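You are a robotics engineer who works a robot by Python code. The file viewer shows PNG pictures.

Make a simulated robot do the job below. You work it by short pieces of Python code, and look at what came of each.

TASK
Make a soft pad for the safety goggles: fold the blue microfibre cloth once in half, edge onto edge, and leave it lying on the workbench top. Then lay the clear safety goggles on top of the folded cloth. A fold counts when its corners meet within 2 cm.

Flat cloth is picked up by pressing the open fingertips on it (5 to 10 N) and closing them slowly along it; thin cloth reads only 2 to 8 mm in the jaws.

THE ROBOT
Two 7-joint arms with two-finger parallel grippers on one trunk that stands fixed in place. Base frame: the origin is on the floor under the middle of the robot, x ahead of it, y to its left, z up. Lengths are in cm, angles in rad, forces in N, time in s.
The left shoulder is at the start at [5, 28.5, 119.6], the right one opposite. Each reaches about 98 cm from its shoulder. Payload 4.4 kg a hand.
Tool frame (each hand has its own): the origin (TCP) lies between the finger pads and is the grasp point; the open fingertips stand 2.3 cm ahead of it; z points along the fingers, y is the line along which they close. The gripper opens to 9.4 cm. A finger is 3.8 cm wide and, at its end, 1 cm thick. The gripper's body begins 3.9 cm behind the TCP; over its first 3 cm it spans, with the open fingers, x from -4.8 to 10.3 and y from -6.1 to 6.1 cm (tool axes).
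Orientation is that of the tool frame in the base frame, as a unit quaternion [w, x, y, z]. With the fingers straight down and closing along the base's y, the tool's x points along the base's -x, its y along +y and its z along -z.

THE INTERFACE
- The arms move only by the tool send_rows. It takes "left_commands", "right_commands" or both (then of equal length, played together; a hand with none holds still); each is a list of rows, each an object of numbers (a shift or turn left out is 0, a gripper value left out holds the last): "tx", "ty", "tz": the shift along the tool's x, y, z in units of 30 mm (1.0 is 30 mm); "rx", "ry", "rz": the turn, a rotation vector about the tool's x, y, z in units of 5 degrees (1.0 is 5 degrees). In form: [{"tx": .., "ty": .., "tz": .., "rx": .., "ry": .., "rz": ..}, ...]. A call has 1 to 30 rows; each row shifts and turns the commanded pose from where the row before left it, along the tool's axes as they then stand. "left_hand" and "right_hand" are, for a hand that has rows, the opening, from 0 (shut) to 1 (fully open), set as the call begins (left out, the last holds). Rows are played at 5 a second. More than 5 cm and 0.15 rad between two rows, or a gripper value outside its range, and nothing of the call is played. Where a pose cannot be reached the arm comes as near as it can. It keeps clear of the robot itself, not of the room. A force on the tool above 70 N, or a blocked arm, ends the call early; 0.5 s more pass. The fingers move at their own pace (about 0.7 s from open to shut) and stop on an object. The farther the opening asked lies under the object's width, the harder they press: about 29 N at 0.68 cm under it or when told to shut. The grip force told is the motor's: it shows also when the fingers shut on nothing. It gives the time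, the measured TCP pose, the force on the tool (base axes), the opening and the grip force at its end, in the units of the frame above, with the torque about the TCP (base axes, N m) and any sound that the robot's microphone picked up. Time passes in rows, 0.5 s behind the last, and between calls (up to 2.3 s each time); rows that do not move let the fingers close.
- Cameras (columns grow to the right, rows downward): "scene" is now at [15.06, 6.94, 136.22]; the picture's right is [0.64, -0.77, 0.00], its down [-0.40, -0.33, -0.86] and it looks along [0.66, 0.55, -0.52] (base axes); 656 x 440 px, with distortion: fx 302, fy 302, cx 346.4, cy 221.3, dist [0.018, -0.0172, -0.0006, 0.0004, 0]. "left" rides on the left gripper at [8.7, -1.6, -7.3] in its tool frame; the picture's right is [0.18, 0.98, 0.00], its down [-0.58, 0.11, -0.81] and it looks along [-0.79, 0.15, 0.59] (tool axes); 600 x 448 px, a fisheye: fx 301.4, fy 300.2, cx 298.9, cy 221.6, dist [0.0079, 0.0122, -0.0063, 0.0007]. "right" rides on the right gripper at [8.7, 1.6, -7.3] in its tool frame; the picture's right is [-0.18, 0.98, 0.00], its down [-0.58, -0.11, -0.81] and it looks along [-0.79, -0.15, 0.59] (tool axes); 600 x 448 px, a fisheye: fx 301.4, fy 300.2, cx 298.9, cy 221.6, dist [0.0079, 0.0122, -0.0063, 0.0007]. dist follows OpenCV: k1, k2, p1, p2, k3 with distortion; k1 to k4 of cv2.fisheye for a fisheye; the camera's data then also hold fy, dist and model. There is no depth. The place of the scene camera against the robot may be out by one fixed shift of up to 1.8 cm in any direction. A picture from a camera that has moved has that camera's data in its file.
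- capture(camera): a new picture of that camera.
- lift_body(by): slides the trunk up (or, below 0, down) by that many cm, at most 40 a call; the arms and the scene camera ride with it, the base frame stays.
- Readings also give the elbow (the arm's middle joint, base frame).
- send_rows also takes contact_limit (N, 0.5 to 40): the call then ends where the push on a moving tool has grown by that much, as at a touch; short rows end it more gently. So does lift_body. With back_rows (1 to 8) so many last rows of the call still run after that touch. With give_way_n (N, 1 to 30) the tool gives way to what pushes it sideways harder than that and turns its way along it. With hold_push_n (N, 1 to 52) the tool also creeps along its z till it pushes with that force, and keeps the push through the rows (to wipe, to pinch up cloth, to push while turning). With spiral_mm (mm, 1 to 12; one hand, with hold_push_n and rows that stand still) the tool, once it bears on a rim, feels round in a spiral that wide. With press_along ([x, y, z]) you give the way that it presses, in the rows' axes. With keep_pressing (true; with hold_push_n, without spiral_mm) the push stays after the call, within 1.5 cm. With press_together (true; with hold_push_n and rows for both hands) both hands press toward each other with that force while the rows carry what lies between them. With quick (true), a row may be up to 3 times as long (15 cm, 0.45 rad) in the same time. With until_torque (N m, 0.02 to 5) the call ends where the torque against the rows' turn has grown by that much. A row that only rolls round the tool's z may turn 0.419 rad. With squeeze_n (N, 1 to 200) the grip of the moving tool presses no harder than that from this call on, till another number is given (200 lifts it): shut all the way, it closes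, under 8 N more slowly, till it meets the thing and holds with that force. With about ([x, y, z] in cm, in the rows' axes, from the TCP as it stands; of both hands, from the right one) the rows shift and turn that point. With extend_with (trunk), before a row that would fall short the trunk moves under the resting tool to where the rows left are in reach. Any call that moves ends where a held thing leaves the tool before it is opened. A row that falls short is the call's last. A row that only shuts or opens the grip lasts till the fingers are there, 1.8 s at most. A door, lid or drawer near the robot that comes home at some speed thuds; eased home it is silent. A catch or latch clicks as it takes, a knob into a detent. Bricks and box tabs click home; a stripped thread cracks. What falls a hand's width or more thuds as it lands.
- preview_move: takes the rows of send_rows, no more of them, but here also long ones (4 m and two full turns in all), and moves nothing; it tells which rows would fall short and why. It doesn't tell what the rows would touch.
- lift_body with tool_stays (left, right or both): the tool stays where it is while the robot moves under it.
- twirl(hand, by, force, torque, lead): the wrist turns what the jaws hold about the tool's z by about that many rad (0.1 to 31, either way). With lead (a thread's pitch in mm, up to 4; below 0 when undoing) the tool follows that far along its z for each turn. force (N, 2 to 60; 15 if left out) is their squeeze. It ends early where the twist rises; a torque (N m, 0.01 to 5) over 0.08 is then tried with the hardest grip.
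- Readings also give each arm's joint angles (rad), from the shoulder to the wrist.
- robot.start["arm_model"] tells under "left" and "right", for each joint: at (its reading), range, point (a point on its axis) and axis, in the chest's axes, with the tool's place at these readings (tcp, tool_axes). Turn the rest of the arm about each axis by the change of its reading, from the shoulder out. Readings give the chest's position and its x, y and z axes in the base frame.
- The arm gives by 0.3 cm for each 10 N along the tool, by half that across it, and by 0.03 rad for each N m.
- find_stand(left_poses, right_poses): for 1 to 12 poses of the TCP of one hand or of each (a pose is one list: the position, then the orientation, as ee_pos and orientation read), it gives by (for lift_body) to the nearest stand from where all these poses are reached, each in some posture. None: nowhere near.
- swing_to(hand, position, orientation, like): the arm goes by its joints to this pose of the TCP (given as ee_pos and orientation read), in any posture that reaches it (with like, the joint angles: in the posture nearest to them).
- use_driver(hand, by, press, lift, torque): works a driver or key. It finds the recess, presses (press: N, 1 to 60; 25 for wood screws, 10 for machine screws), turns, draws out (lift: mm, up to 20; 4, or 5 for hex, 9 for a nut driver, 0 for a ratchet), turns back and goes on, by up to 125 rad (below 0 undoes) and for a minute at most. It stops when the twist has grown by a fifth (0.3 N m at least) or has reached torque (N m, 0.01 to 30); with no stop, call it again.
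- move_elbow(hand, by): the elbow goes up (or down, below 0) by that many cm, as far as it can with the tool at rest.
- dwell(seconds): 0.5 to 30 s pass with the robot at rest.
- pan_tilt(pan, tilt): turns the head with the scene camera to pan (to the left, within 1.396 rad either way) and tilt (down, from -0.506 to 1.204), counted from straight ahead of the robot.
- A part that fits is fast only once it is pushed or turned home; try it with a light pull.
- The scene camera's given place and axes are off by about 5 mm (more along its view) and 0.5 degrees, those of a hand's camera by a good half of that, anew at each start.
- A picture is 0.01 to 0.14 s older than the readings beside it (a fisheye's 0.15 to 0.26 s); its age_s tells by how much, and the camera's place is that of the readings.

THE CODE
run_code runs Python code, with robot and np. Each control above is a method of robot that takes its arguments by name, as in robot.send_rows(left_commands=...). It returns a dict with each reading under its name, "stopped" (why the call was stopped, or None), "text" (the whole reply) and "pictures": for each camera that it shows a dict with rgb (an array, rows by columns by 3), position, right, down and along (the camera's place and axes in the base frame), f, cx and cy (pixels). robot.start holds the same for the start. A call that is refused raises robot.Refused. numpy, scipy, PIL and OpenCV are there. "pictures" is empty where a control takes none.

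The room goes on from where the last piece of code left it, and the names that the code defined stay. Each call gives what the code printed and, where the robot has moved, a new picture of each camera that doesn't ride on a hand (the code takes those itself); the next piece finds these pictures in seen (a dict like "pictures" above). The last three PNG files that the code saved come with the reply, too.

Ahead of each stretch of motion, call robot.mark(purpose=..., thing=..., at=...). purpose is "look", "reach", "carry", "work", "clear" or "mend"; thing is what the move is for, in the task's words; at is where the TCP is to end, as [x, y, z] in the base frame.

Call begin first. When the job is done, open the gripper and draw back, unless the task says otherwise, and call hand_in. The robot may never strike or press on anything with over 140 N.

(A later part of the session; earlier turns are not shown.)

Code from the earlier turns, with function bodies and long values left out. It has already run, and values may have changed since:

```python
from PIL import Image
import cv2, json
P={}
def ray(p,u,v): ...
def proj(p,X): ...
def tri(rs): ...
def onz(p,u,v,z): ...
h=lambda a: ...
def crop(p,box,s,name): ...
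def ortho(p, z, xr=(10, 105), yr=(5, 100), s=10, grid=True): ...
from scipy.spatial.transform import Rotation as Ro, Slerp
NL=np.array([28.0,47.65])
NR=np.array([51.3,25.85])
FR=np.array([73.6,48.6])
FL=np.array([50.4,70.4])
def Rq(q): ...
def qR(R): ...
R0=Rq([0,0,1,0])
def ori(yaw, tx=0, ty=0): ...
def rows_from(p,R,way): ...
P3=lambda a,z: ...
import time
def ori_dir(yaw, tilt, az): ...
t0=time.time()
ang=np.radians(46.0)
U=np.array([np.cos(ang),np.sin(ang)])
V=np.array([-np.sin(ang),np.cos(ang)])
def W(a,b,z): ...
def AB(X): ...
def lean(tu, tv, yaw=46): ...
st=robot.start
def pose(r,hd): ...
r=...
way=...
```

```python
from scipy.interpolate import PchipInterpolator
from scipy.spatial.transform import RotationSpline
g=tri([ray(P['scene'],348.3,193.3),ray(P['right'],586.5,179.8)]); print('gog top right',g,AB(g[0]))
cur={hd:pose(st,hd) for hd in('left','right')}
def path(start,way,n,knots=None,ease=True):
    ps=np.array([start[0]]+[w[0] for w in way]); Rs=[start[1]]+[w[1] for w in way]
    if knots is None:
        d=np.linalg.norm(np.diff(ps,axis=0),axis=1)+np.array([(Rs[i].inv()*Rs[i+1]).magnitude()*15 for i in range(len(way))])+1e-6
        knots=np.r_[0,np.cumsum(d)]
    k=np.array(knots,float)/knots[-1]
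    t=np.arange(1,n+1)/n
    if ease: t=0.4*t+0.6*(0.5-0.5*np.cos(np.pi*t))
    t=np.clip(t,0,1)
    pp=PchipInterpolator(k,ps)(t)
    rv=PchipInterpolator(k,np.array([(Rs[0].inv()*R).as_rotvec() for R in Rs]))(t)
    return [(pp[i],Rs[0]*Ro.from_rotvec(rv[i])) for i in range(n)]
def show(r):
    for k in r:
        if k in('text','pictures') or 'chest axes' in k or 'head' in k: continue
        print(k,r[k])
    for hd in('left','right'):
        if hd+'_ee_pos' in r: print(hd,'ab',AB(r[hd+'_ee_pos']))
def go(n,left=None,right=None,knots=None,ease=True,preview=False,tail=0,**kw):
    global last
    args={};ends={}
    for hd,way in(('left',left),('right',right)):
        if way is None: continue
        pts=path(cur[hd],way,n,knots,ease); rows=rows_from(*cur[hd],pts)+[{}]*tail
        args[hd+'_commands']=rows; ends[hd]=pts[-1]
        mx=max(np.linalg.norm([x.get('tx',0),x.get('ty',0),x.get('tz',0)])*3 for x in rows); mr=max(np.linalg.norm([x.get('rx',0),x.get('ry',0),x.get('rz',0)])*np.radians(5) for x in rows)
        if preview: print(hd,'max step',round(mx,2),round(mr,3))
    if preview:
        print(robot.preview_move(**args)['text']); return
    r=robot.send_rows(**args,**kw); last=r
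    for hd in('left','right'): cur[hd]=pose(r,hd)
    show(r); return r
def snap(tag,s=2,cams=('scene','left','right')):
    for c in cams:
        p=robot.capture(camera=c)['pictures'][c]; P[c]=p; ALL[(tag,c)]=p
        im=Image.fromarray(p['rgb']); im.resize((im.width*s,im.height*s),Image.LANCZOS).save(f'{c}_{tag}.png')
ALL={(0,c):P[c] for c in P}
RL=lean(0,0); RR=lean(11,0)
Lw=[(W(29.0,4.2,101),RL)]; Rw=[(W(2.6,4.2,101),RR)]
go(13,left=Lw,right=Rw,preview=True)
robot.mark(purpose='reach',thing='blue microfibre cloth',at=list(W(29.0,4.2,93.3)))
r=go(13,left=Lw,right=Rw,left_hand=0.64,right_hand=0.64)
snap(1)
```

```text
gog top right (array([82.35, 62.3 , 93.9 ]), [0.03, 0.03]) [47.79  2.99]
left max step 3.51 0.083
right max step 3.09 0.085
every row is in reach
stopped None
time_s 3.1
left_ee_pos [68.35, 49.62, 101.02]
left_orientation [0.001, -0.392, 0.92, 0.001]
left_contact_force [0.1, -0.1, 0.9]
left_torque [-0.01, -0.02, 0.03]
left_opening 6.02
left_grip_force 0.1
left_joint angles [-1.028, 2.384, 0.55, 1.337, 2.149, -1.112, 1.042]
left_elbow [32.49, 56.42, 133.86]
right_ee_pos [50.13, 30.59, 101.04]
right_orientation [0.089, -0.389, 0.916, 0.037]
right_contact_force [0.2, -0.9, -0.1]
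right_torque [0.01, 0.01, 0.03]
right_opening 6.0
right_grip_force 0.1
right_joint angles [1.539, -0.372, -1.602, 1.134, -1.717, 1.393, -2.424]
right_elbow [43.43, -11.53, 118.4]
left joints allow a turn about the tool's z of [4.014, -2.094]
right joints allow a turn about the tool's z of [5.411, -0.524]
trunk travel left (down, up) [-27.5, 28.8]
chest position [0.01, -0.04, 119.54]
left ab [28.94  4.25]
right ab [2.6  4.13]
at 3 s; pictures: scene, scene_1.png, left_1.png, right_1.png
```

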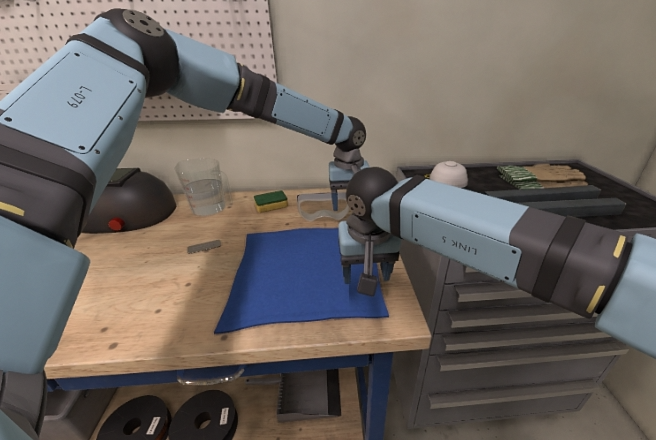

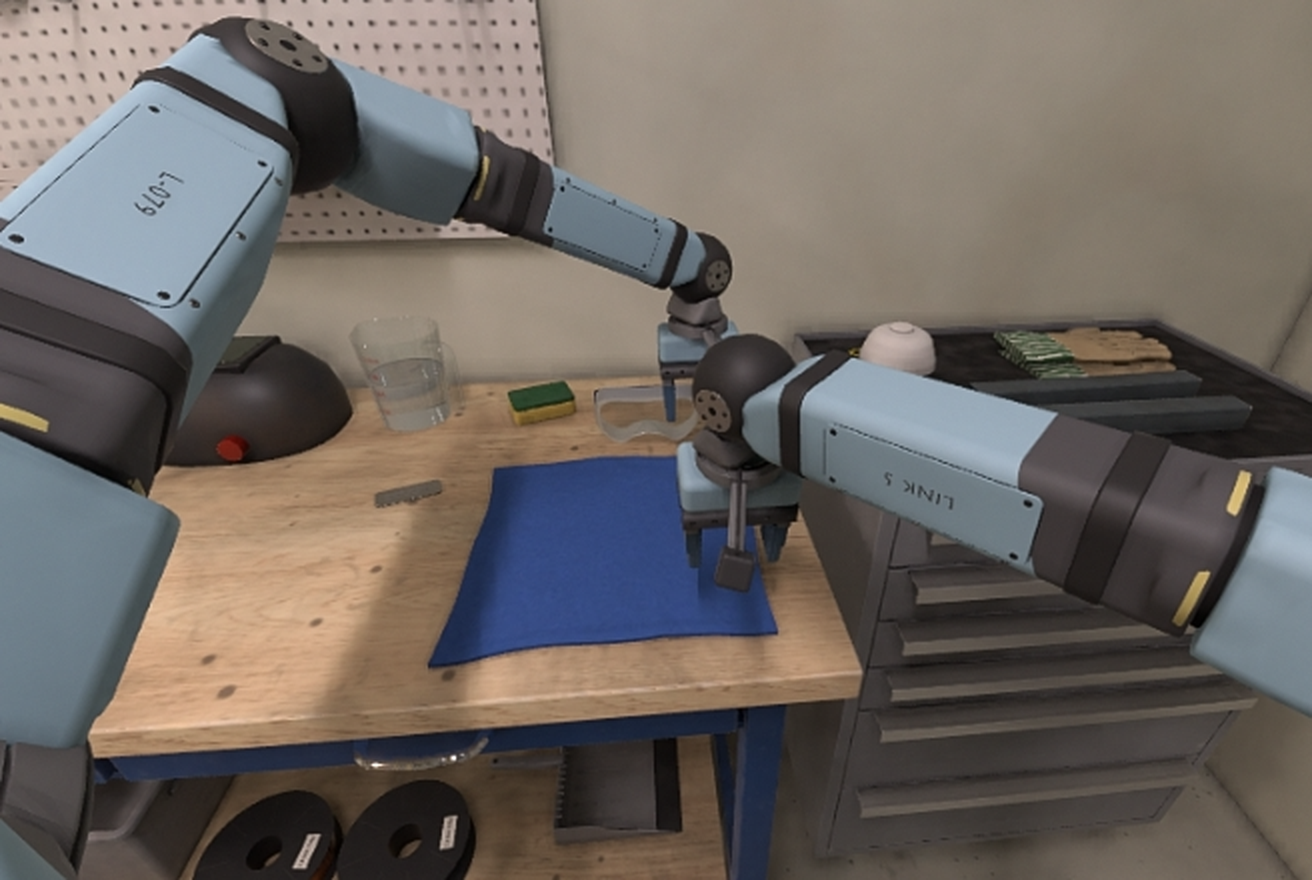

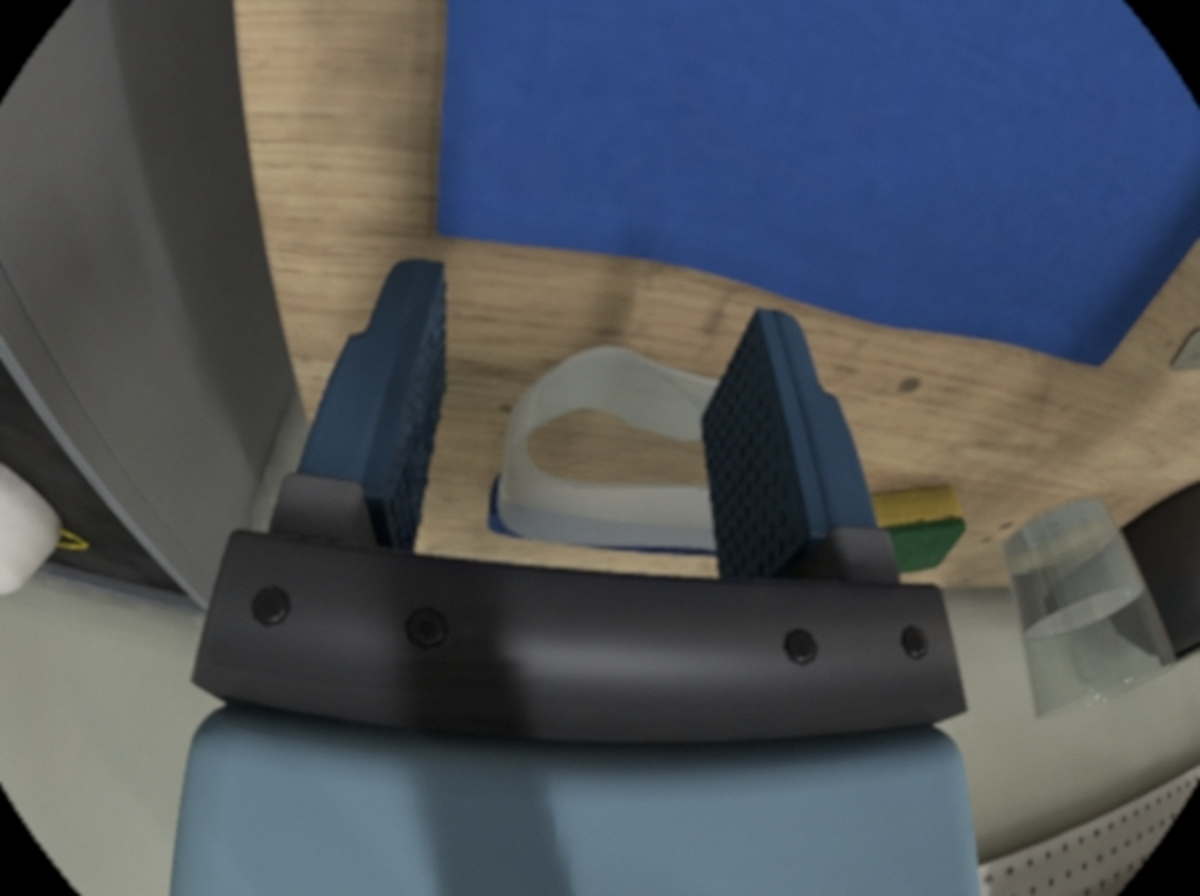

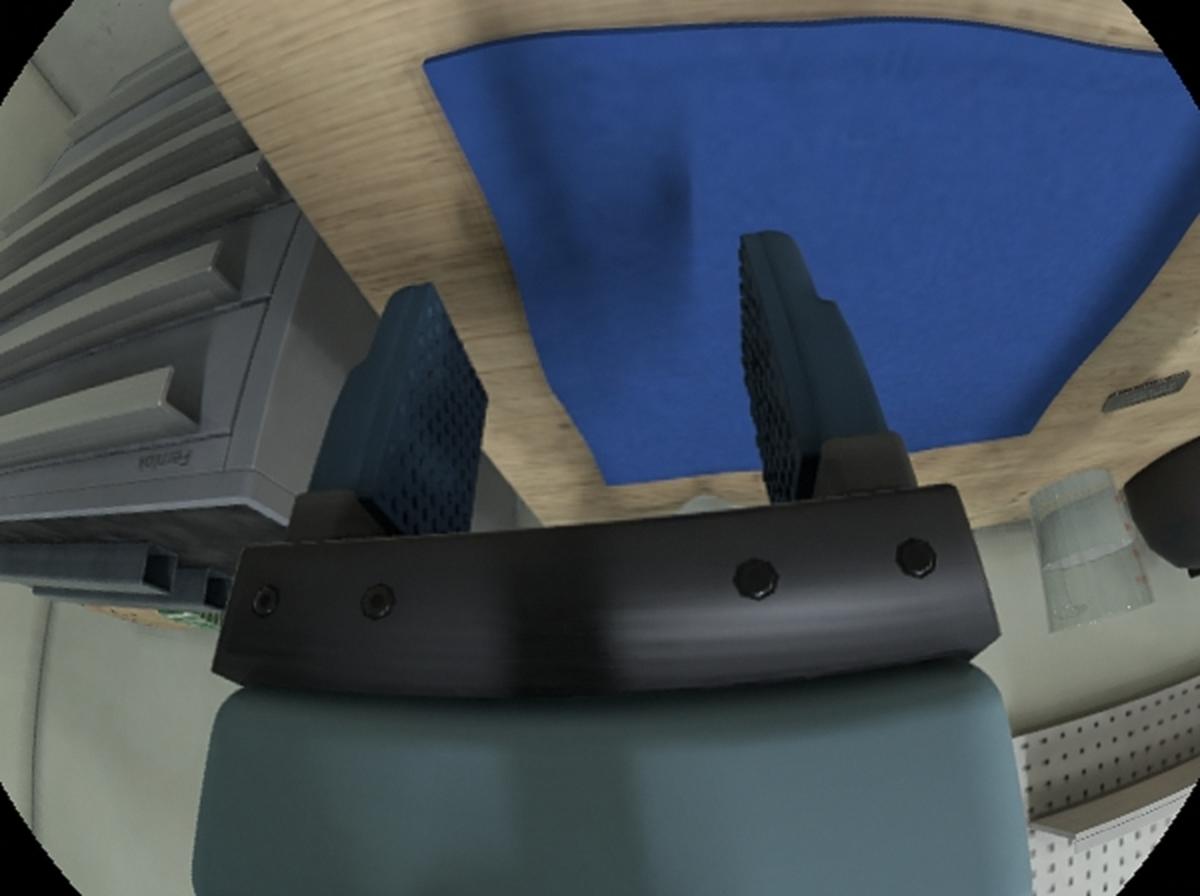

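```python
def orthoab(p,z,ar=(-10,55),br=(-12,38),s=16,step=5):
    As=np.arange(ar[1],ar[0],-1/s); Bs=np.arange(br[1],br[0],-1/s)
    B,A=np.meshgrid(Bs,As)
    xy=NR+A.ravel()[:,None]*U+B.ravel()[:,None]*V
    pts=np.c_[xy,np.full(len(xy),z)]
    uv=proj(p,pts).astype(np.float32); uv[((pts-p['position'])@p['along'])<=0]=-10
    im=np.ascontiguousarray(cv2.remap(p['rgb'],uv[:,0].reshape(A.shape),uv[:,1].reshape(A.shape),cv2.INTER_CUBIC))
    ov=im.copy()
    for a in range(int(np.ceil(ar[0]/step)*step),int(ar[1])+1,step):
        r=int((ar[1]-a)*s); cv2.line(ov,(0,r),(im.shape[1],r),(255,255,0),1)
    for b in range(int(np.ceil(br[0]/step)*step),int(br[1])+1,step):
        c=int((br[1]-b)*s); cv2.line(ov,(c,0),(c,im.shape[0]),(255,255,0),1)
    im=cv2.addWeighted(im,0.6,ov,0.4,0)
    for a in range(int(np.ceil(ar[0]/step)*step),int(ar[1])+1,step): cv2.putText(im,'a%d'%a,(2,int((ar[1]-a)*s)-2),0,0.45,(255,0,0),1)
    for b in range(int(np.ceil(br[0]/step)*step),int(br[1])+1,step): cv2.putText(im,'b%d'%b,(int((br[1]-b)*s)+2,12),0,0.45,(255,0,0),1)
    return im
def T(*obs):
    X,e=tri([ray(ALL[(t,c)],*h(uv)) for t,c,uv in obs]); return np.r_[AB(X),X[2]],e
print('NR',T((0,'left',(249,299)),(0,'right',(918,14)),(1,'right',(424,65))))
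print('FR',T((0,'left',(562,518)),(0,'right',(1103,281)),(1,'left',(438,235)),(1,'right',(606,486))))
print('FL',T((0,'left',(920,379)),(1,'left',(1101,366)),(1,'right',(1031,433))))
Image.fromarray(np.hstack([orthoab(P['left'],91.1),orthoab(P['right'],91.1)])).save('a.png')
crop(P['left'],(220,150,400,300),6,'b.png')
```

```text
NR (array([-0.04, -0.04, 90.99]), [0.09, 0.09, 0.03])
FR (array([32.2 , -0.45, 91.05]), [0.13, 0.35, 0.38, 0.03])
FL (array([31.77, 31.8 , 90.97]), [0.22, 0.22, 0.28])
at 3 s; pictures: a.png, b.png
```

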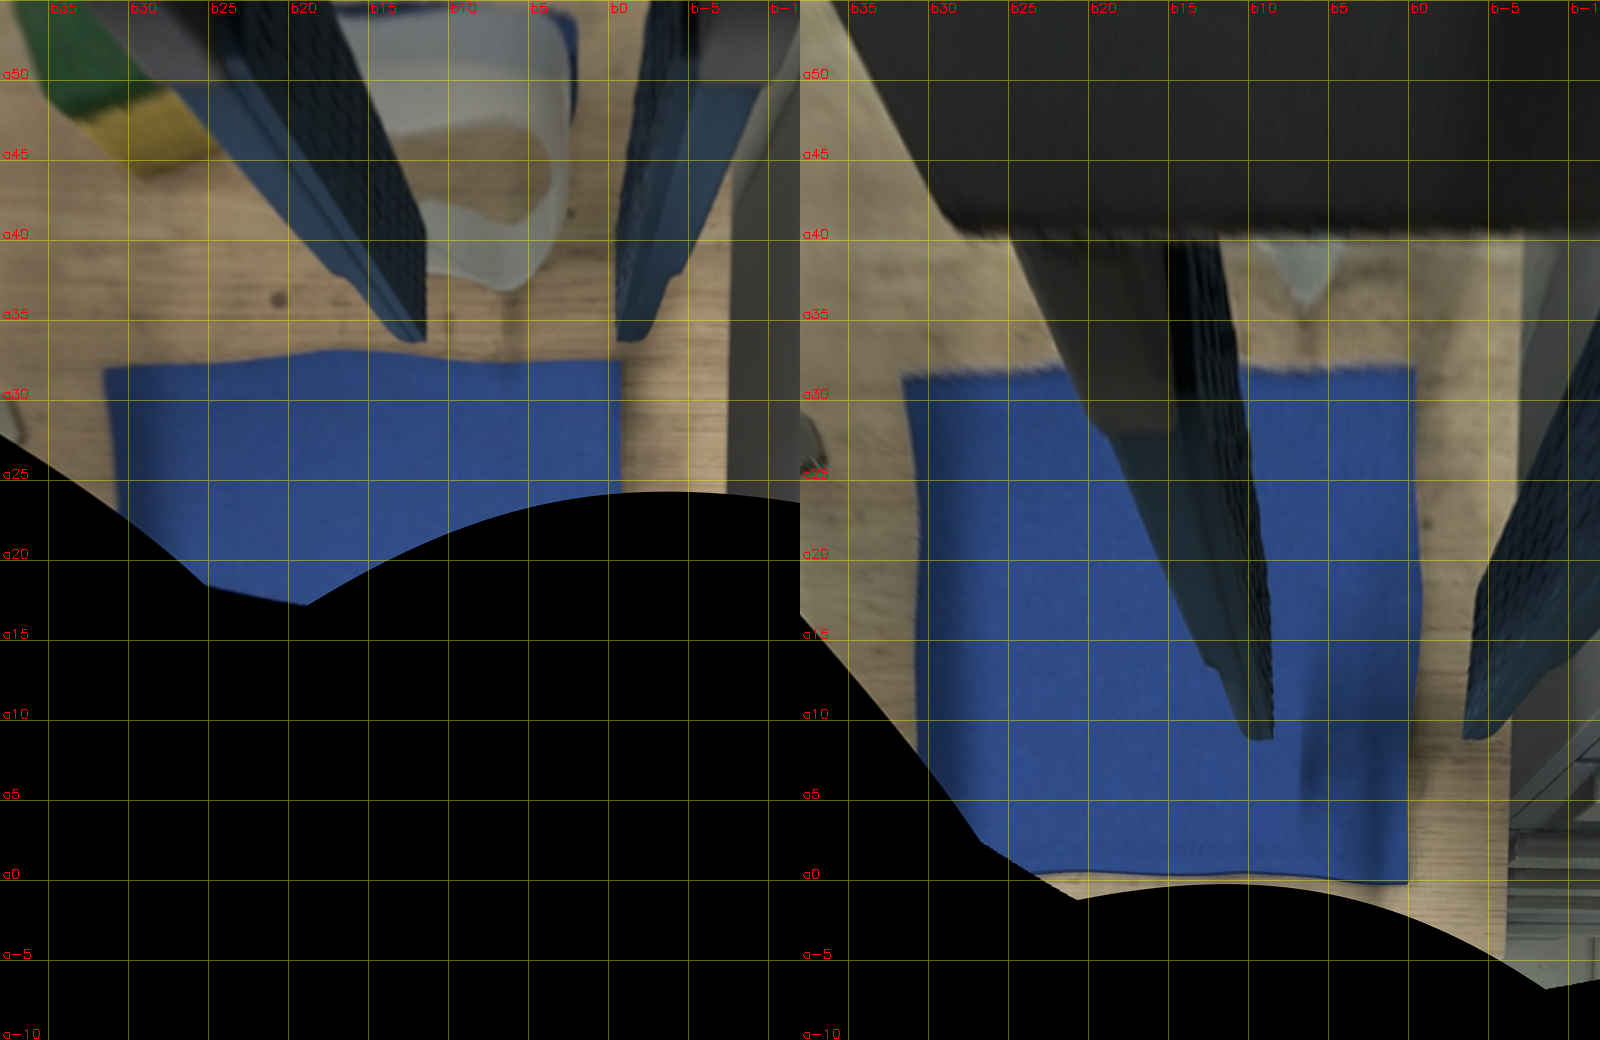

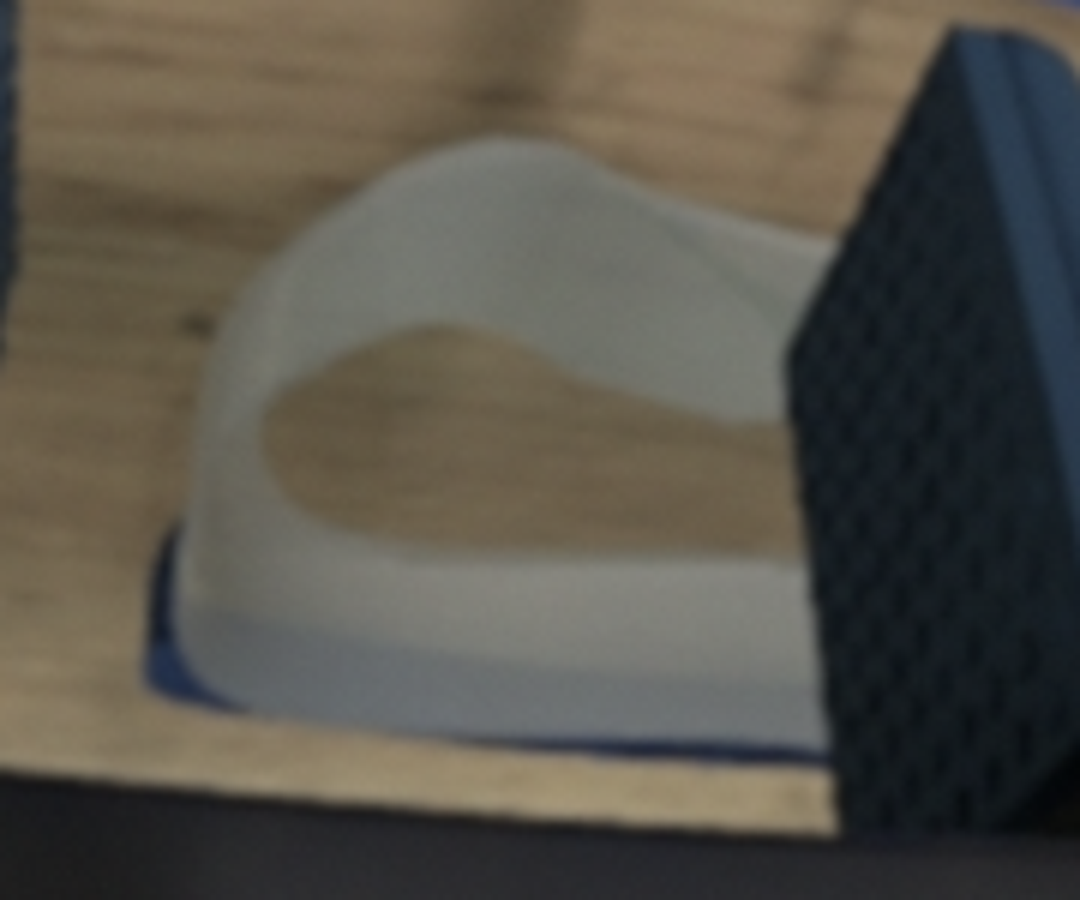

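```python
robot.mark(purpose='reach',thing='blue microfibre cloth',at=list(W(29.5,3.5,93.3)))
r=go(6,left=[(W(29.5,3.5,93.65),RL)],right=[(W(2.8,4.1,93.95),RR)])
def still(n,hands=('left','right'),**kw):
    global last
    r=robot.send_rows(**{hd+'_commands':[{'tx':0}]*n for hd in hands},**kw); last=r
    for hd in('left','right'): cur[hd]=pose(r,hd)
    return r
def brief(r):
    print('t',r['time_s'],'stopped',r['stopped'])
    for hd in('left','right'):
        p=r[hd+'_ee_pos']; print(' ',hd,'ab',AB(p),'z',p[2],'F',r[hd+'_contact_force'],'T',r[hd+'_torque'],'open',r[hd+'_opening'],'grip',r[hd+'_grip_force'])
r=still(5,hold_push_n=7); print(r['text'])
snap(2)
```

```text
stopped None
time_s 5.0
left_ee_pos [69.17, 49.44, 93.66]
left_orientation [0.001, -0.391, 0.92, 0.002]
left_contact_force [0.0, 0.3, 0.5]
left_torque [-0.03, -0.01, 0.0]
left_opening 6.02
left_grip_force 0.1
left_joint angles [-1.161, 2.436, 0.522, 1.276, 2.187, -0.988, 1.016]
left_elbow [35.56, 55.1, 131.05]
right_ee_pos [50.15, 30.77, 93.82]
right_orientation [0.089, -0.389, 0.916, 0.038]
right_contact_force [0.5, -0.4, 0.3]
right_torque [0.0, -0.02, 0.0]
right_opening 6.0
right_grip_force 0.0
right_joint angles [1.447, -0.384, -1.691, 1.1, -1.77, 1.304, -2.426]
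right_elbow [42.72, -11.0, 114.36]
left joints allow a turn about the tool's z of [4.014, -2.094]
right joints allow a turn about the tool's z of [4.363, -0.524]
trunk travel left (down, up) [-27.5, 28.8]
chest position [-0.0, -0.09, 119.46]
left ab [29.38  3.53]
right ab [2.74 4.24]
time_s: 6.3
left_ee_pos: [69.23, 49.37, 92.67]
left_orientation: [0.0, -0.39, 0.921, 0.0]
left_contact_force: [-1.2, 2.2, 6.0]
left_mean force: [-0.01, 0.46, 1.78]
left_torque: [0.05, 0.0, 0.01]
left_opening: 6.02
left_grip_force: 0.2
left_joint angles: [-1.176, 2.45, 0.503, 1.264, 2.211, -0.965, 0.998]
left_elbow: [36.31, 54.26, 130.49]
right_ee_pos: [50.12, 30.92, 92.95]
right_orientation: [0.089, -0.389, 0.916, 0.038]
right_contact_force: [-1.7, -0.7, 5.1]
right_mean force: [-0.36, -0.03, 1.2]
right_torque: [0.01, 0.06, -0.01]
right_opening: 6.0
right_grip_force: 0.1
right_joint angles: [1.433, -0.391, -1.702, 1.08, -1.773, 1.292, -2.435]
right_elbow: [42.51, -10.92, 113.86]
left joints allow a turn about the tool's z of: [3.84, -2.094]
right joints allow a turn about the tool's z of: [4.363, -0.524]
trunk travel left (down, up): [-27.5, 28.8]
chest position: [-0.08, -0.0, 119.47]
chest axes: [[1.0, 0.0, 0.0013], [0.0, 1.0, 0.0005], [-0.0013, -0.0005, 1.0]]
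head pan, tilt: [0.695, 0.545]
at 6 s; pictures: scene, scene_2.png, left_2.png, right_2.png
```

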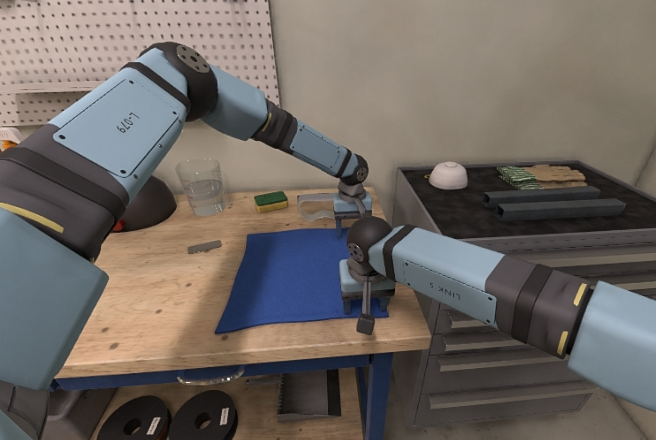

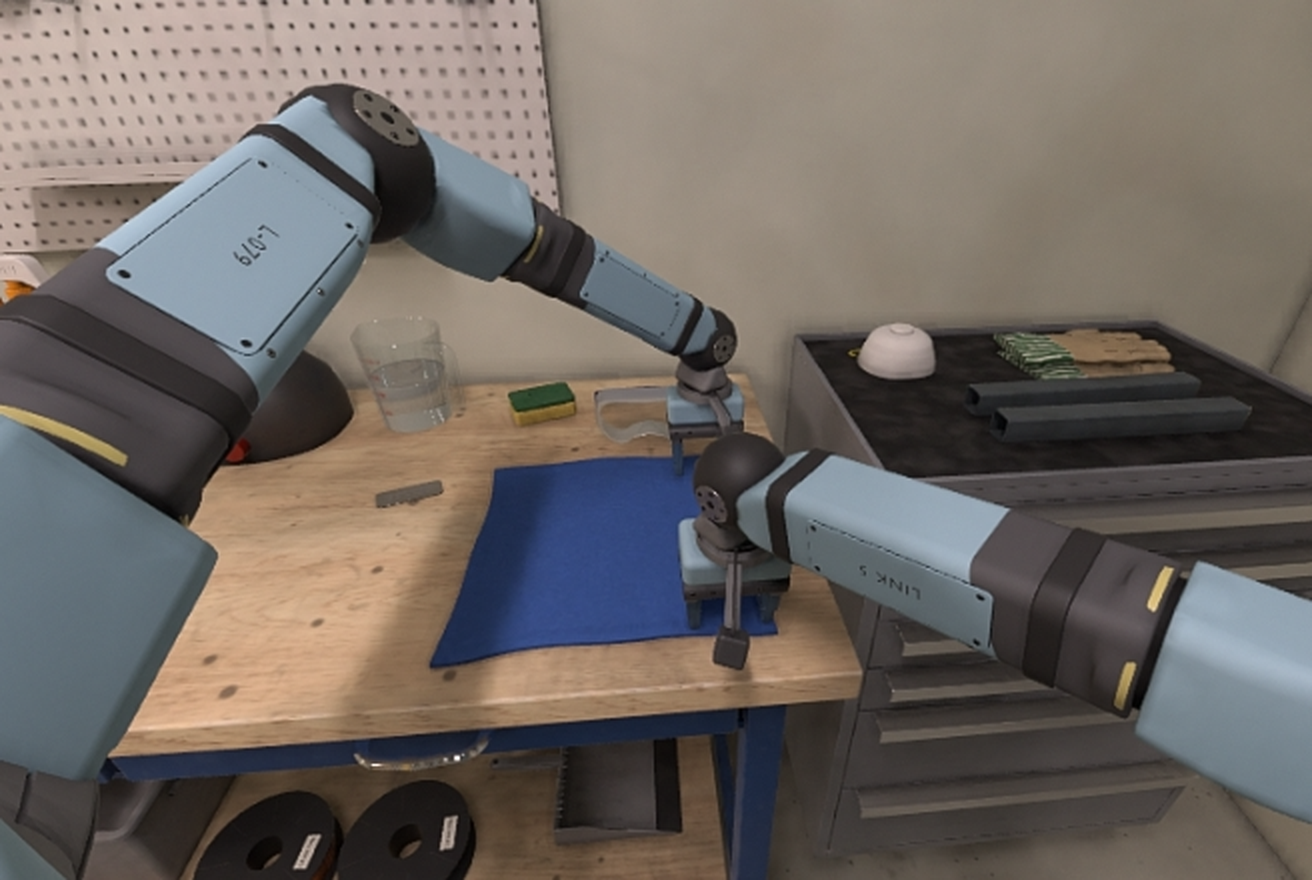

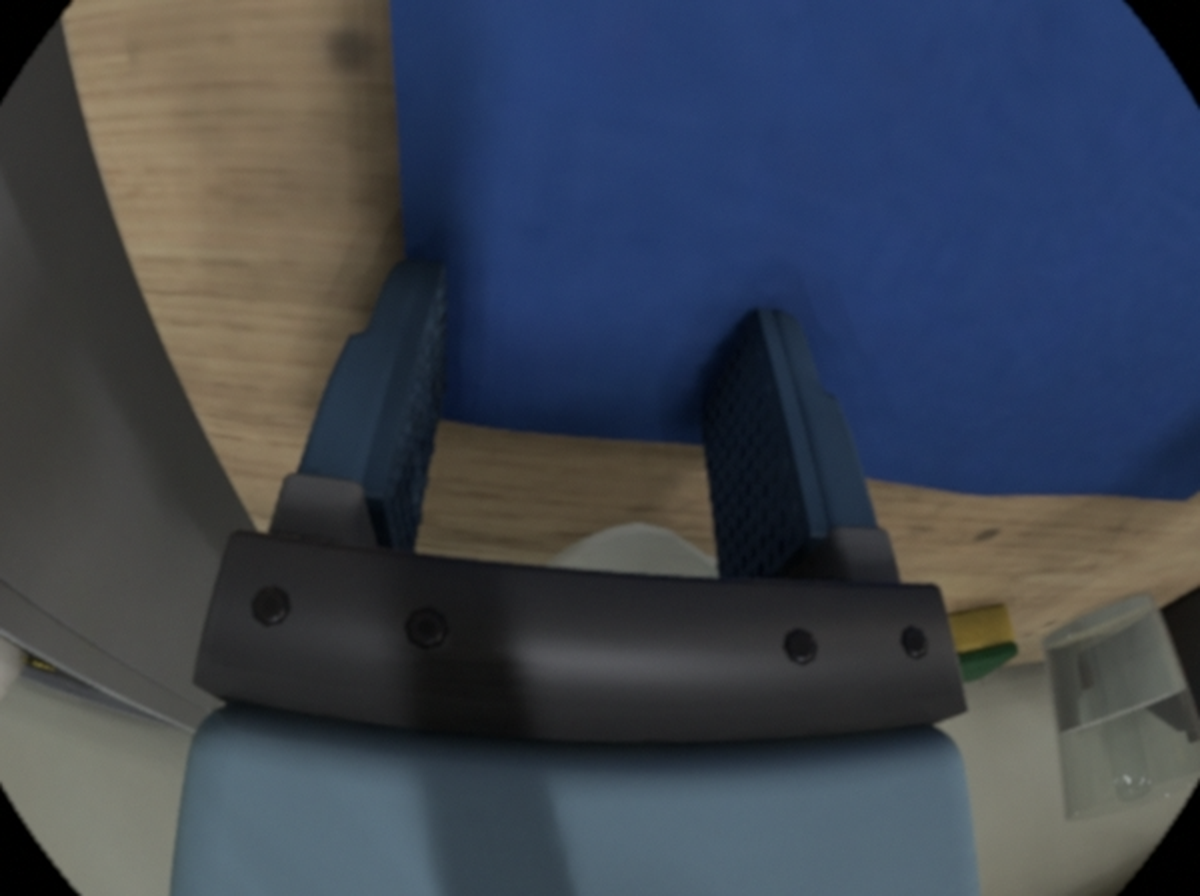

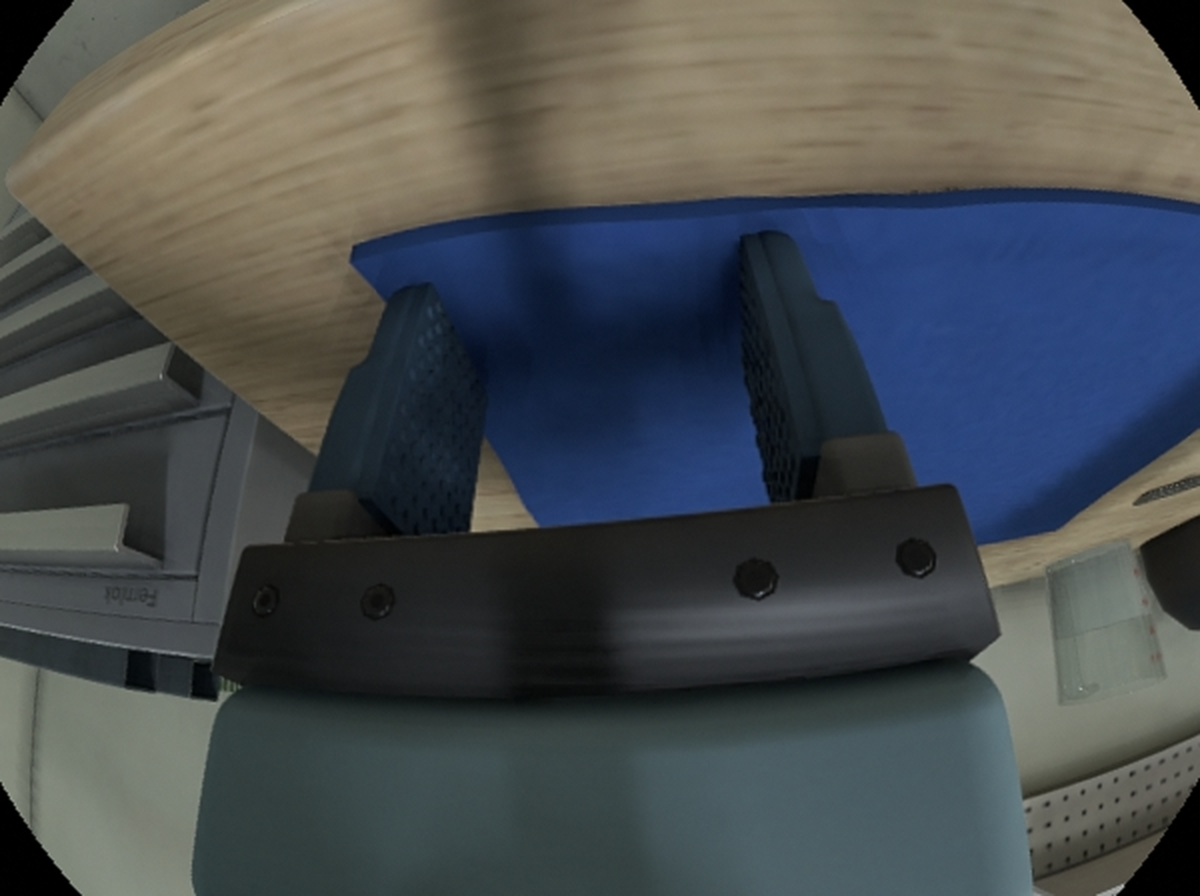

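```python
robot.mark(purpose='work',thing='blue microfibre cloth',at=list(cur['left'][0]))
r=still(12,hold_push_n=7,left_hand=0,right_hand=0,squeeze_n=7.5); brief(r)
snap(3)
```

```text
t 12.8 stopped None
  left ab [29.36  3.38] z 92.66 F [-1.6, 1.1, 8.0] T [0.08, 0.03, -0.02] open 0.95 grip 9.2
  right ab [2.88 4.37] z 92.92 F [0.3, -0.6, 7.0] T [-0.12, 0.06, 0.02] open 1.04 grip 6.0
at 13 s; pictures: scene, scene_3.png, left_3.png, right_3.png
```

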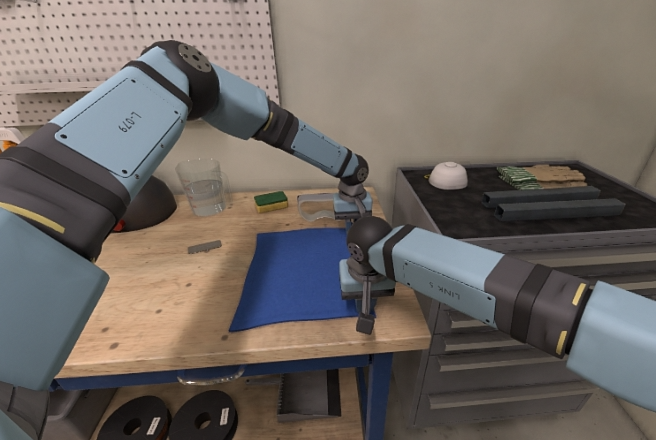

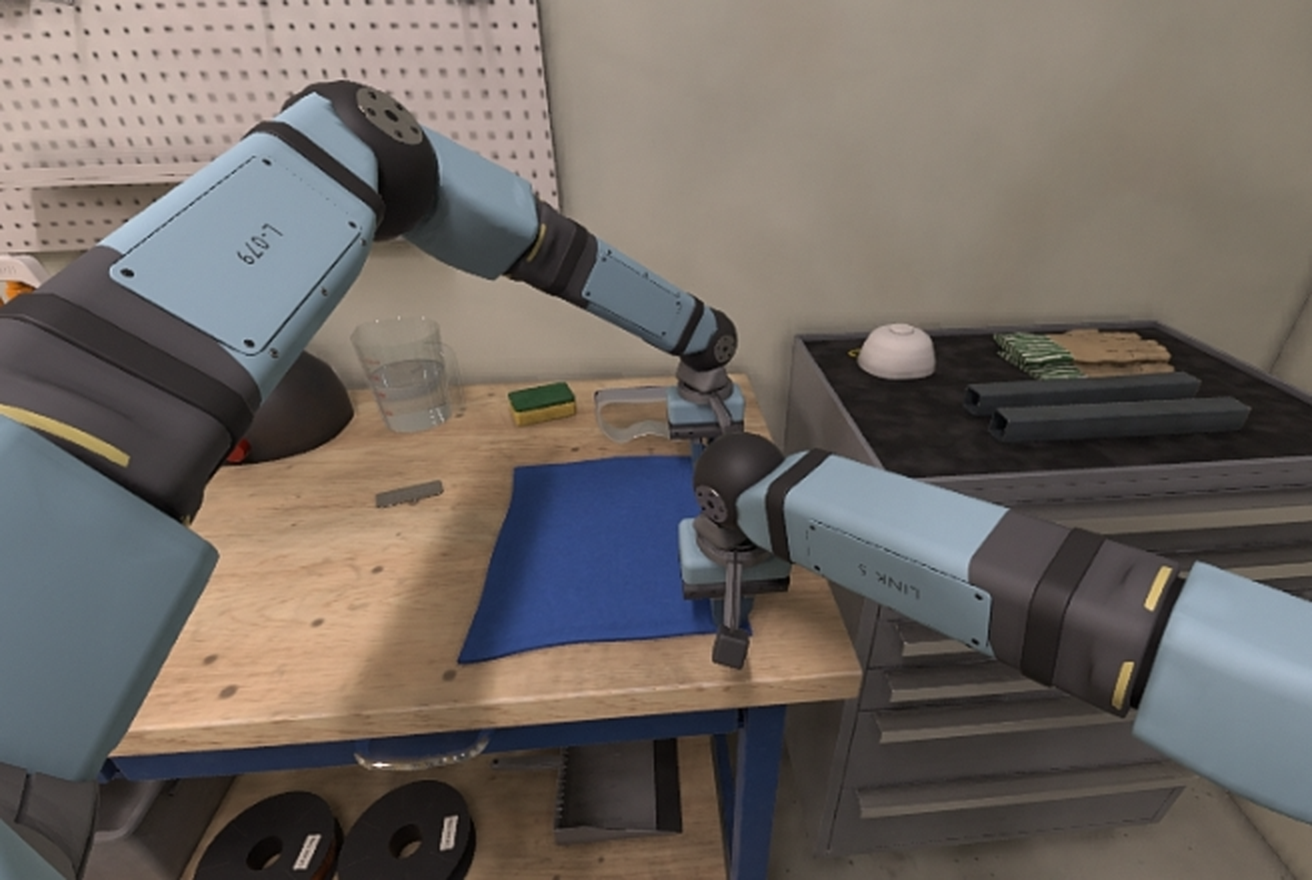

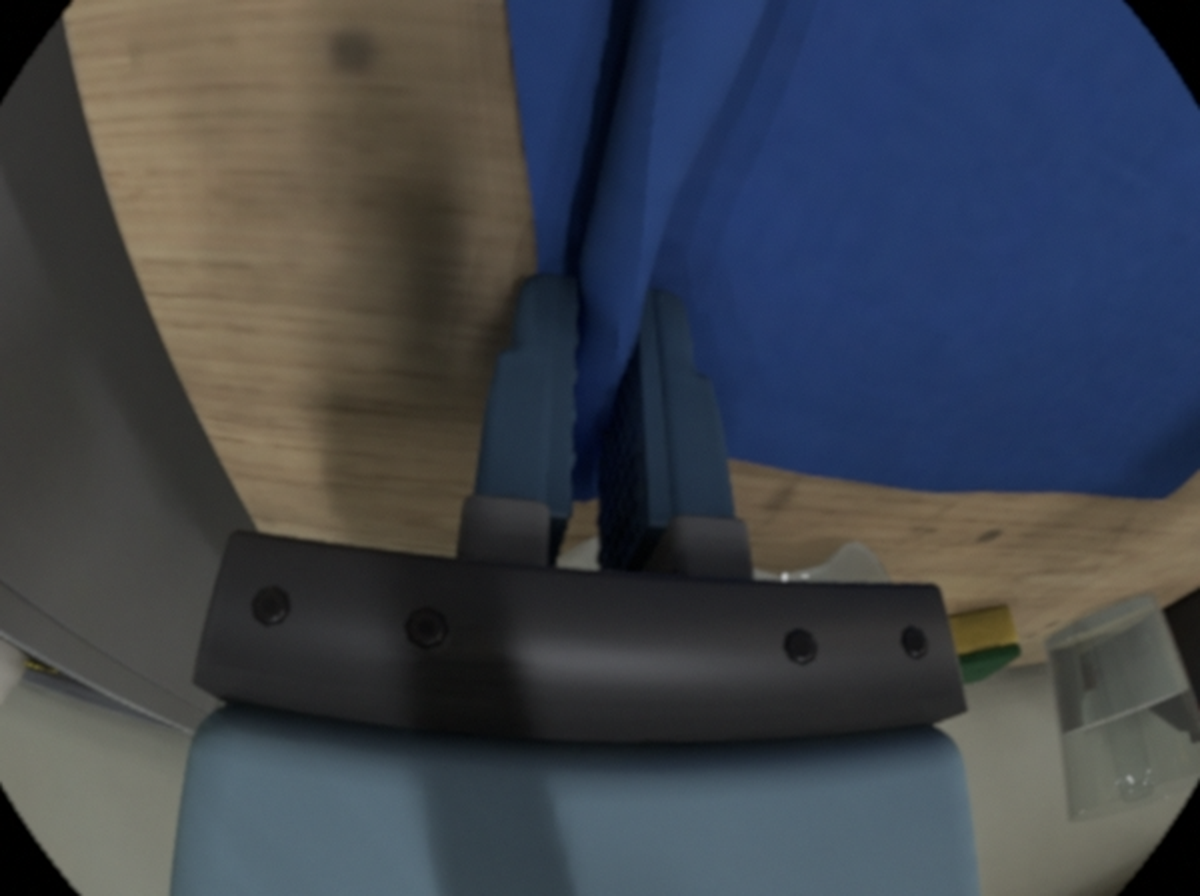

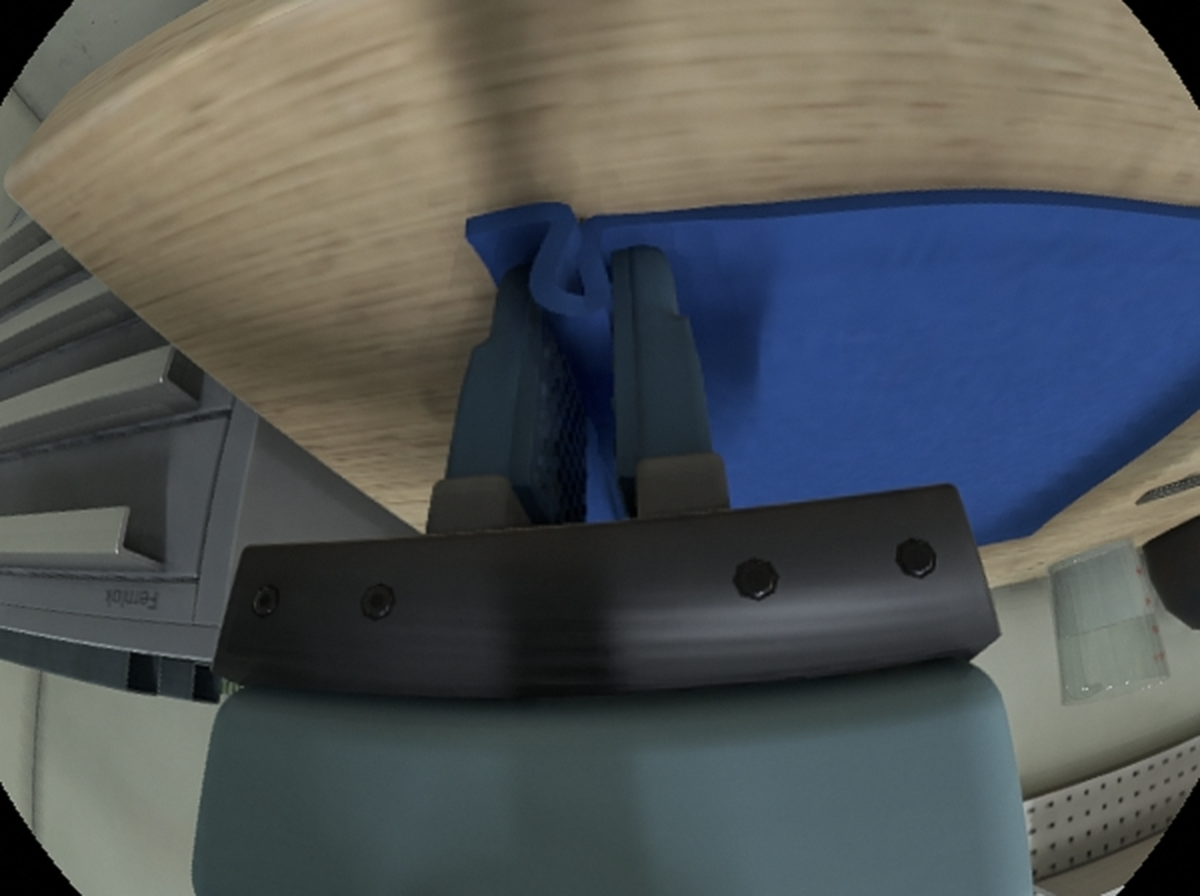

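```python
r=still(2,left_hand=0,right_hand=0,squeeze_n=22); brief(r)
aL,aR=29.4,2.9
da=-0.6
Lw=[(W(aL,2.6,98),RL),(W(aL+da/2,-1.5,108),RL),(W(aL+da,-3.6,118.3),RL)]
Rw=[(W(aR,3.3,98.3),RR),(W(aR+da/2,-1.1,108.3),RR),(W(aR+da,-3.2,118.6),RR)]
go(16,left=Lw,right=Rw,preview=True)
robot.mark(purpose='work',thing='blue microfibre cloth',at=list(Lw[-1][0]))
r=go(16,left=Lw,right=Rw)
snap(4)
```

```text
t 13.6 stopped None
  left ab [29.42  3.33] z 92.65 F [-0.1, -0.3, 7.9] T [0.05, 0.01, 0.03] open 0.73 grip 18.6
  right ab [2.89 4.36] z 92.93 F [-0.6, 1.2, 5.4] T [-0.06, 0.13, 0.0] open 0.85 grip 20.0
left max step 2.29 0.003
right max step 2.3 0.003
every row is in reach
stopped None
time_s 17.3
left_ee_pos [74.08, 44.43, 117.85]
left_orientation [-0.004, -0.391, 0.92, -0.002]
left_contact_force [-0.7, -0.2, 0.7]
left_torque [0.02, 0.05, 0.0]
left_opening 0.53
left_grip_force 28.5
left_joint angles [-0.958, 2.546, 0.695, 1.073, 2.255, -1.431, 1.005]
left_elbow [35.06, 50.84, 138.62]
right_ee_pos [55.47, 25.37, 118.15]
right_orientation [0.085, -0.392, 0.915, 0.034]
right_contact_force [0.0, 0.4, -0.2]
right_torque [-0.01, 0.03, -0.01]
right_opening 0.9
right_grip_force 20.2
right_joint angles [1.766, -0.278, -1.433, 1.082, -1.546, 1.58, -2.576]
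right_elbow [43.9, -15.35, 127.59]
left joints allow a turn about the tool's z of [4.014, -1.92]
right joints allow a turn about the tool's z of [5.585, -0.349]
trunk travel left (down, up) [-27.5, 28.8]
chest position [-0.02, -0.04, 119.47]
left ab [29.19 -3.48]
right ab [ 2.55 -3.33]
at 19 s; pictures: scene, scene_4.png, left_4.png, right_4.png
```

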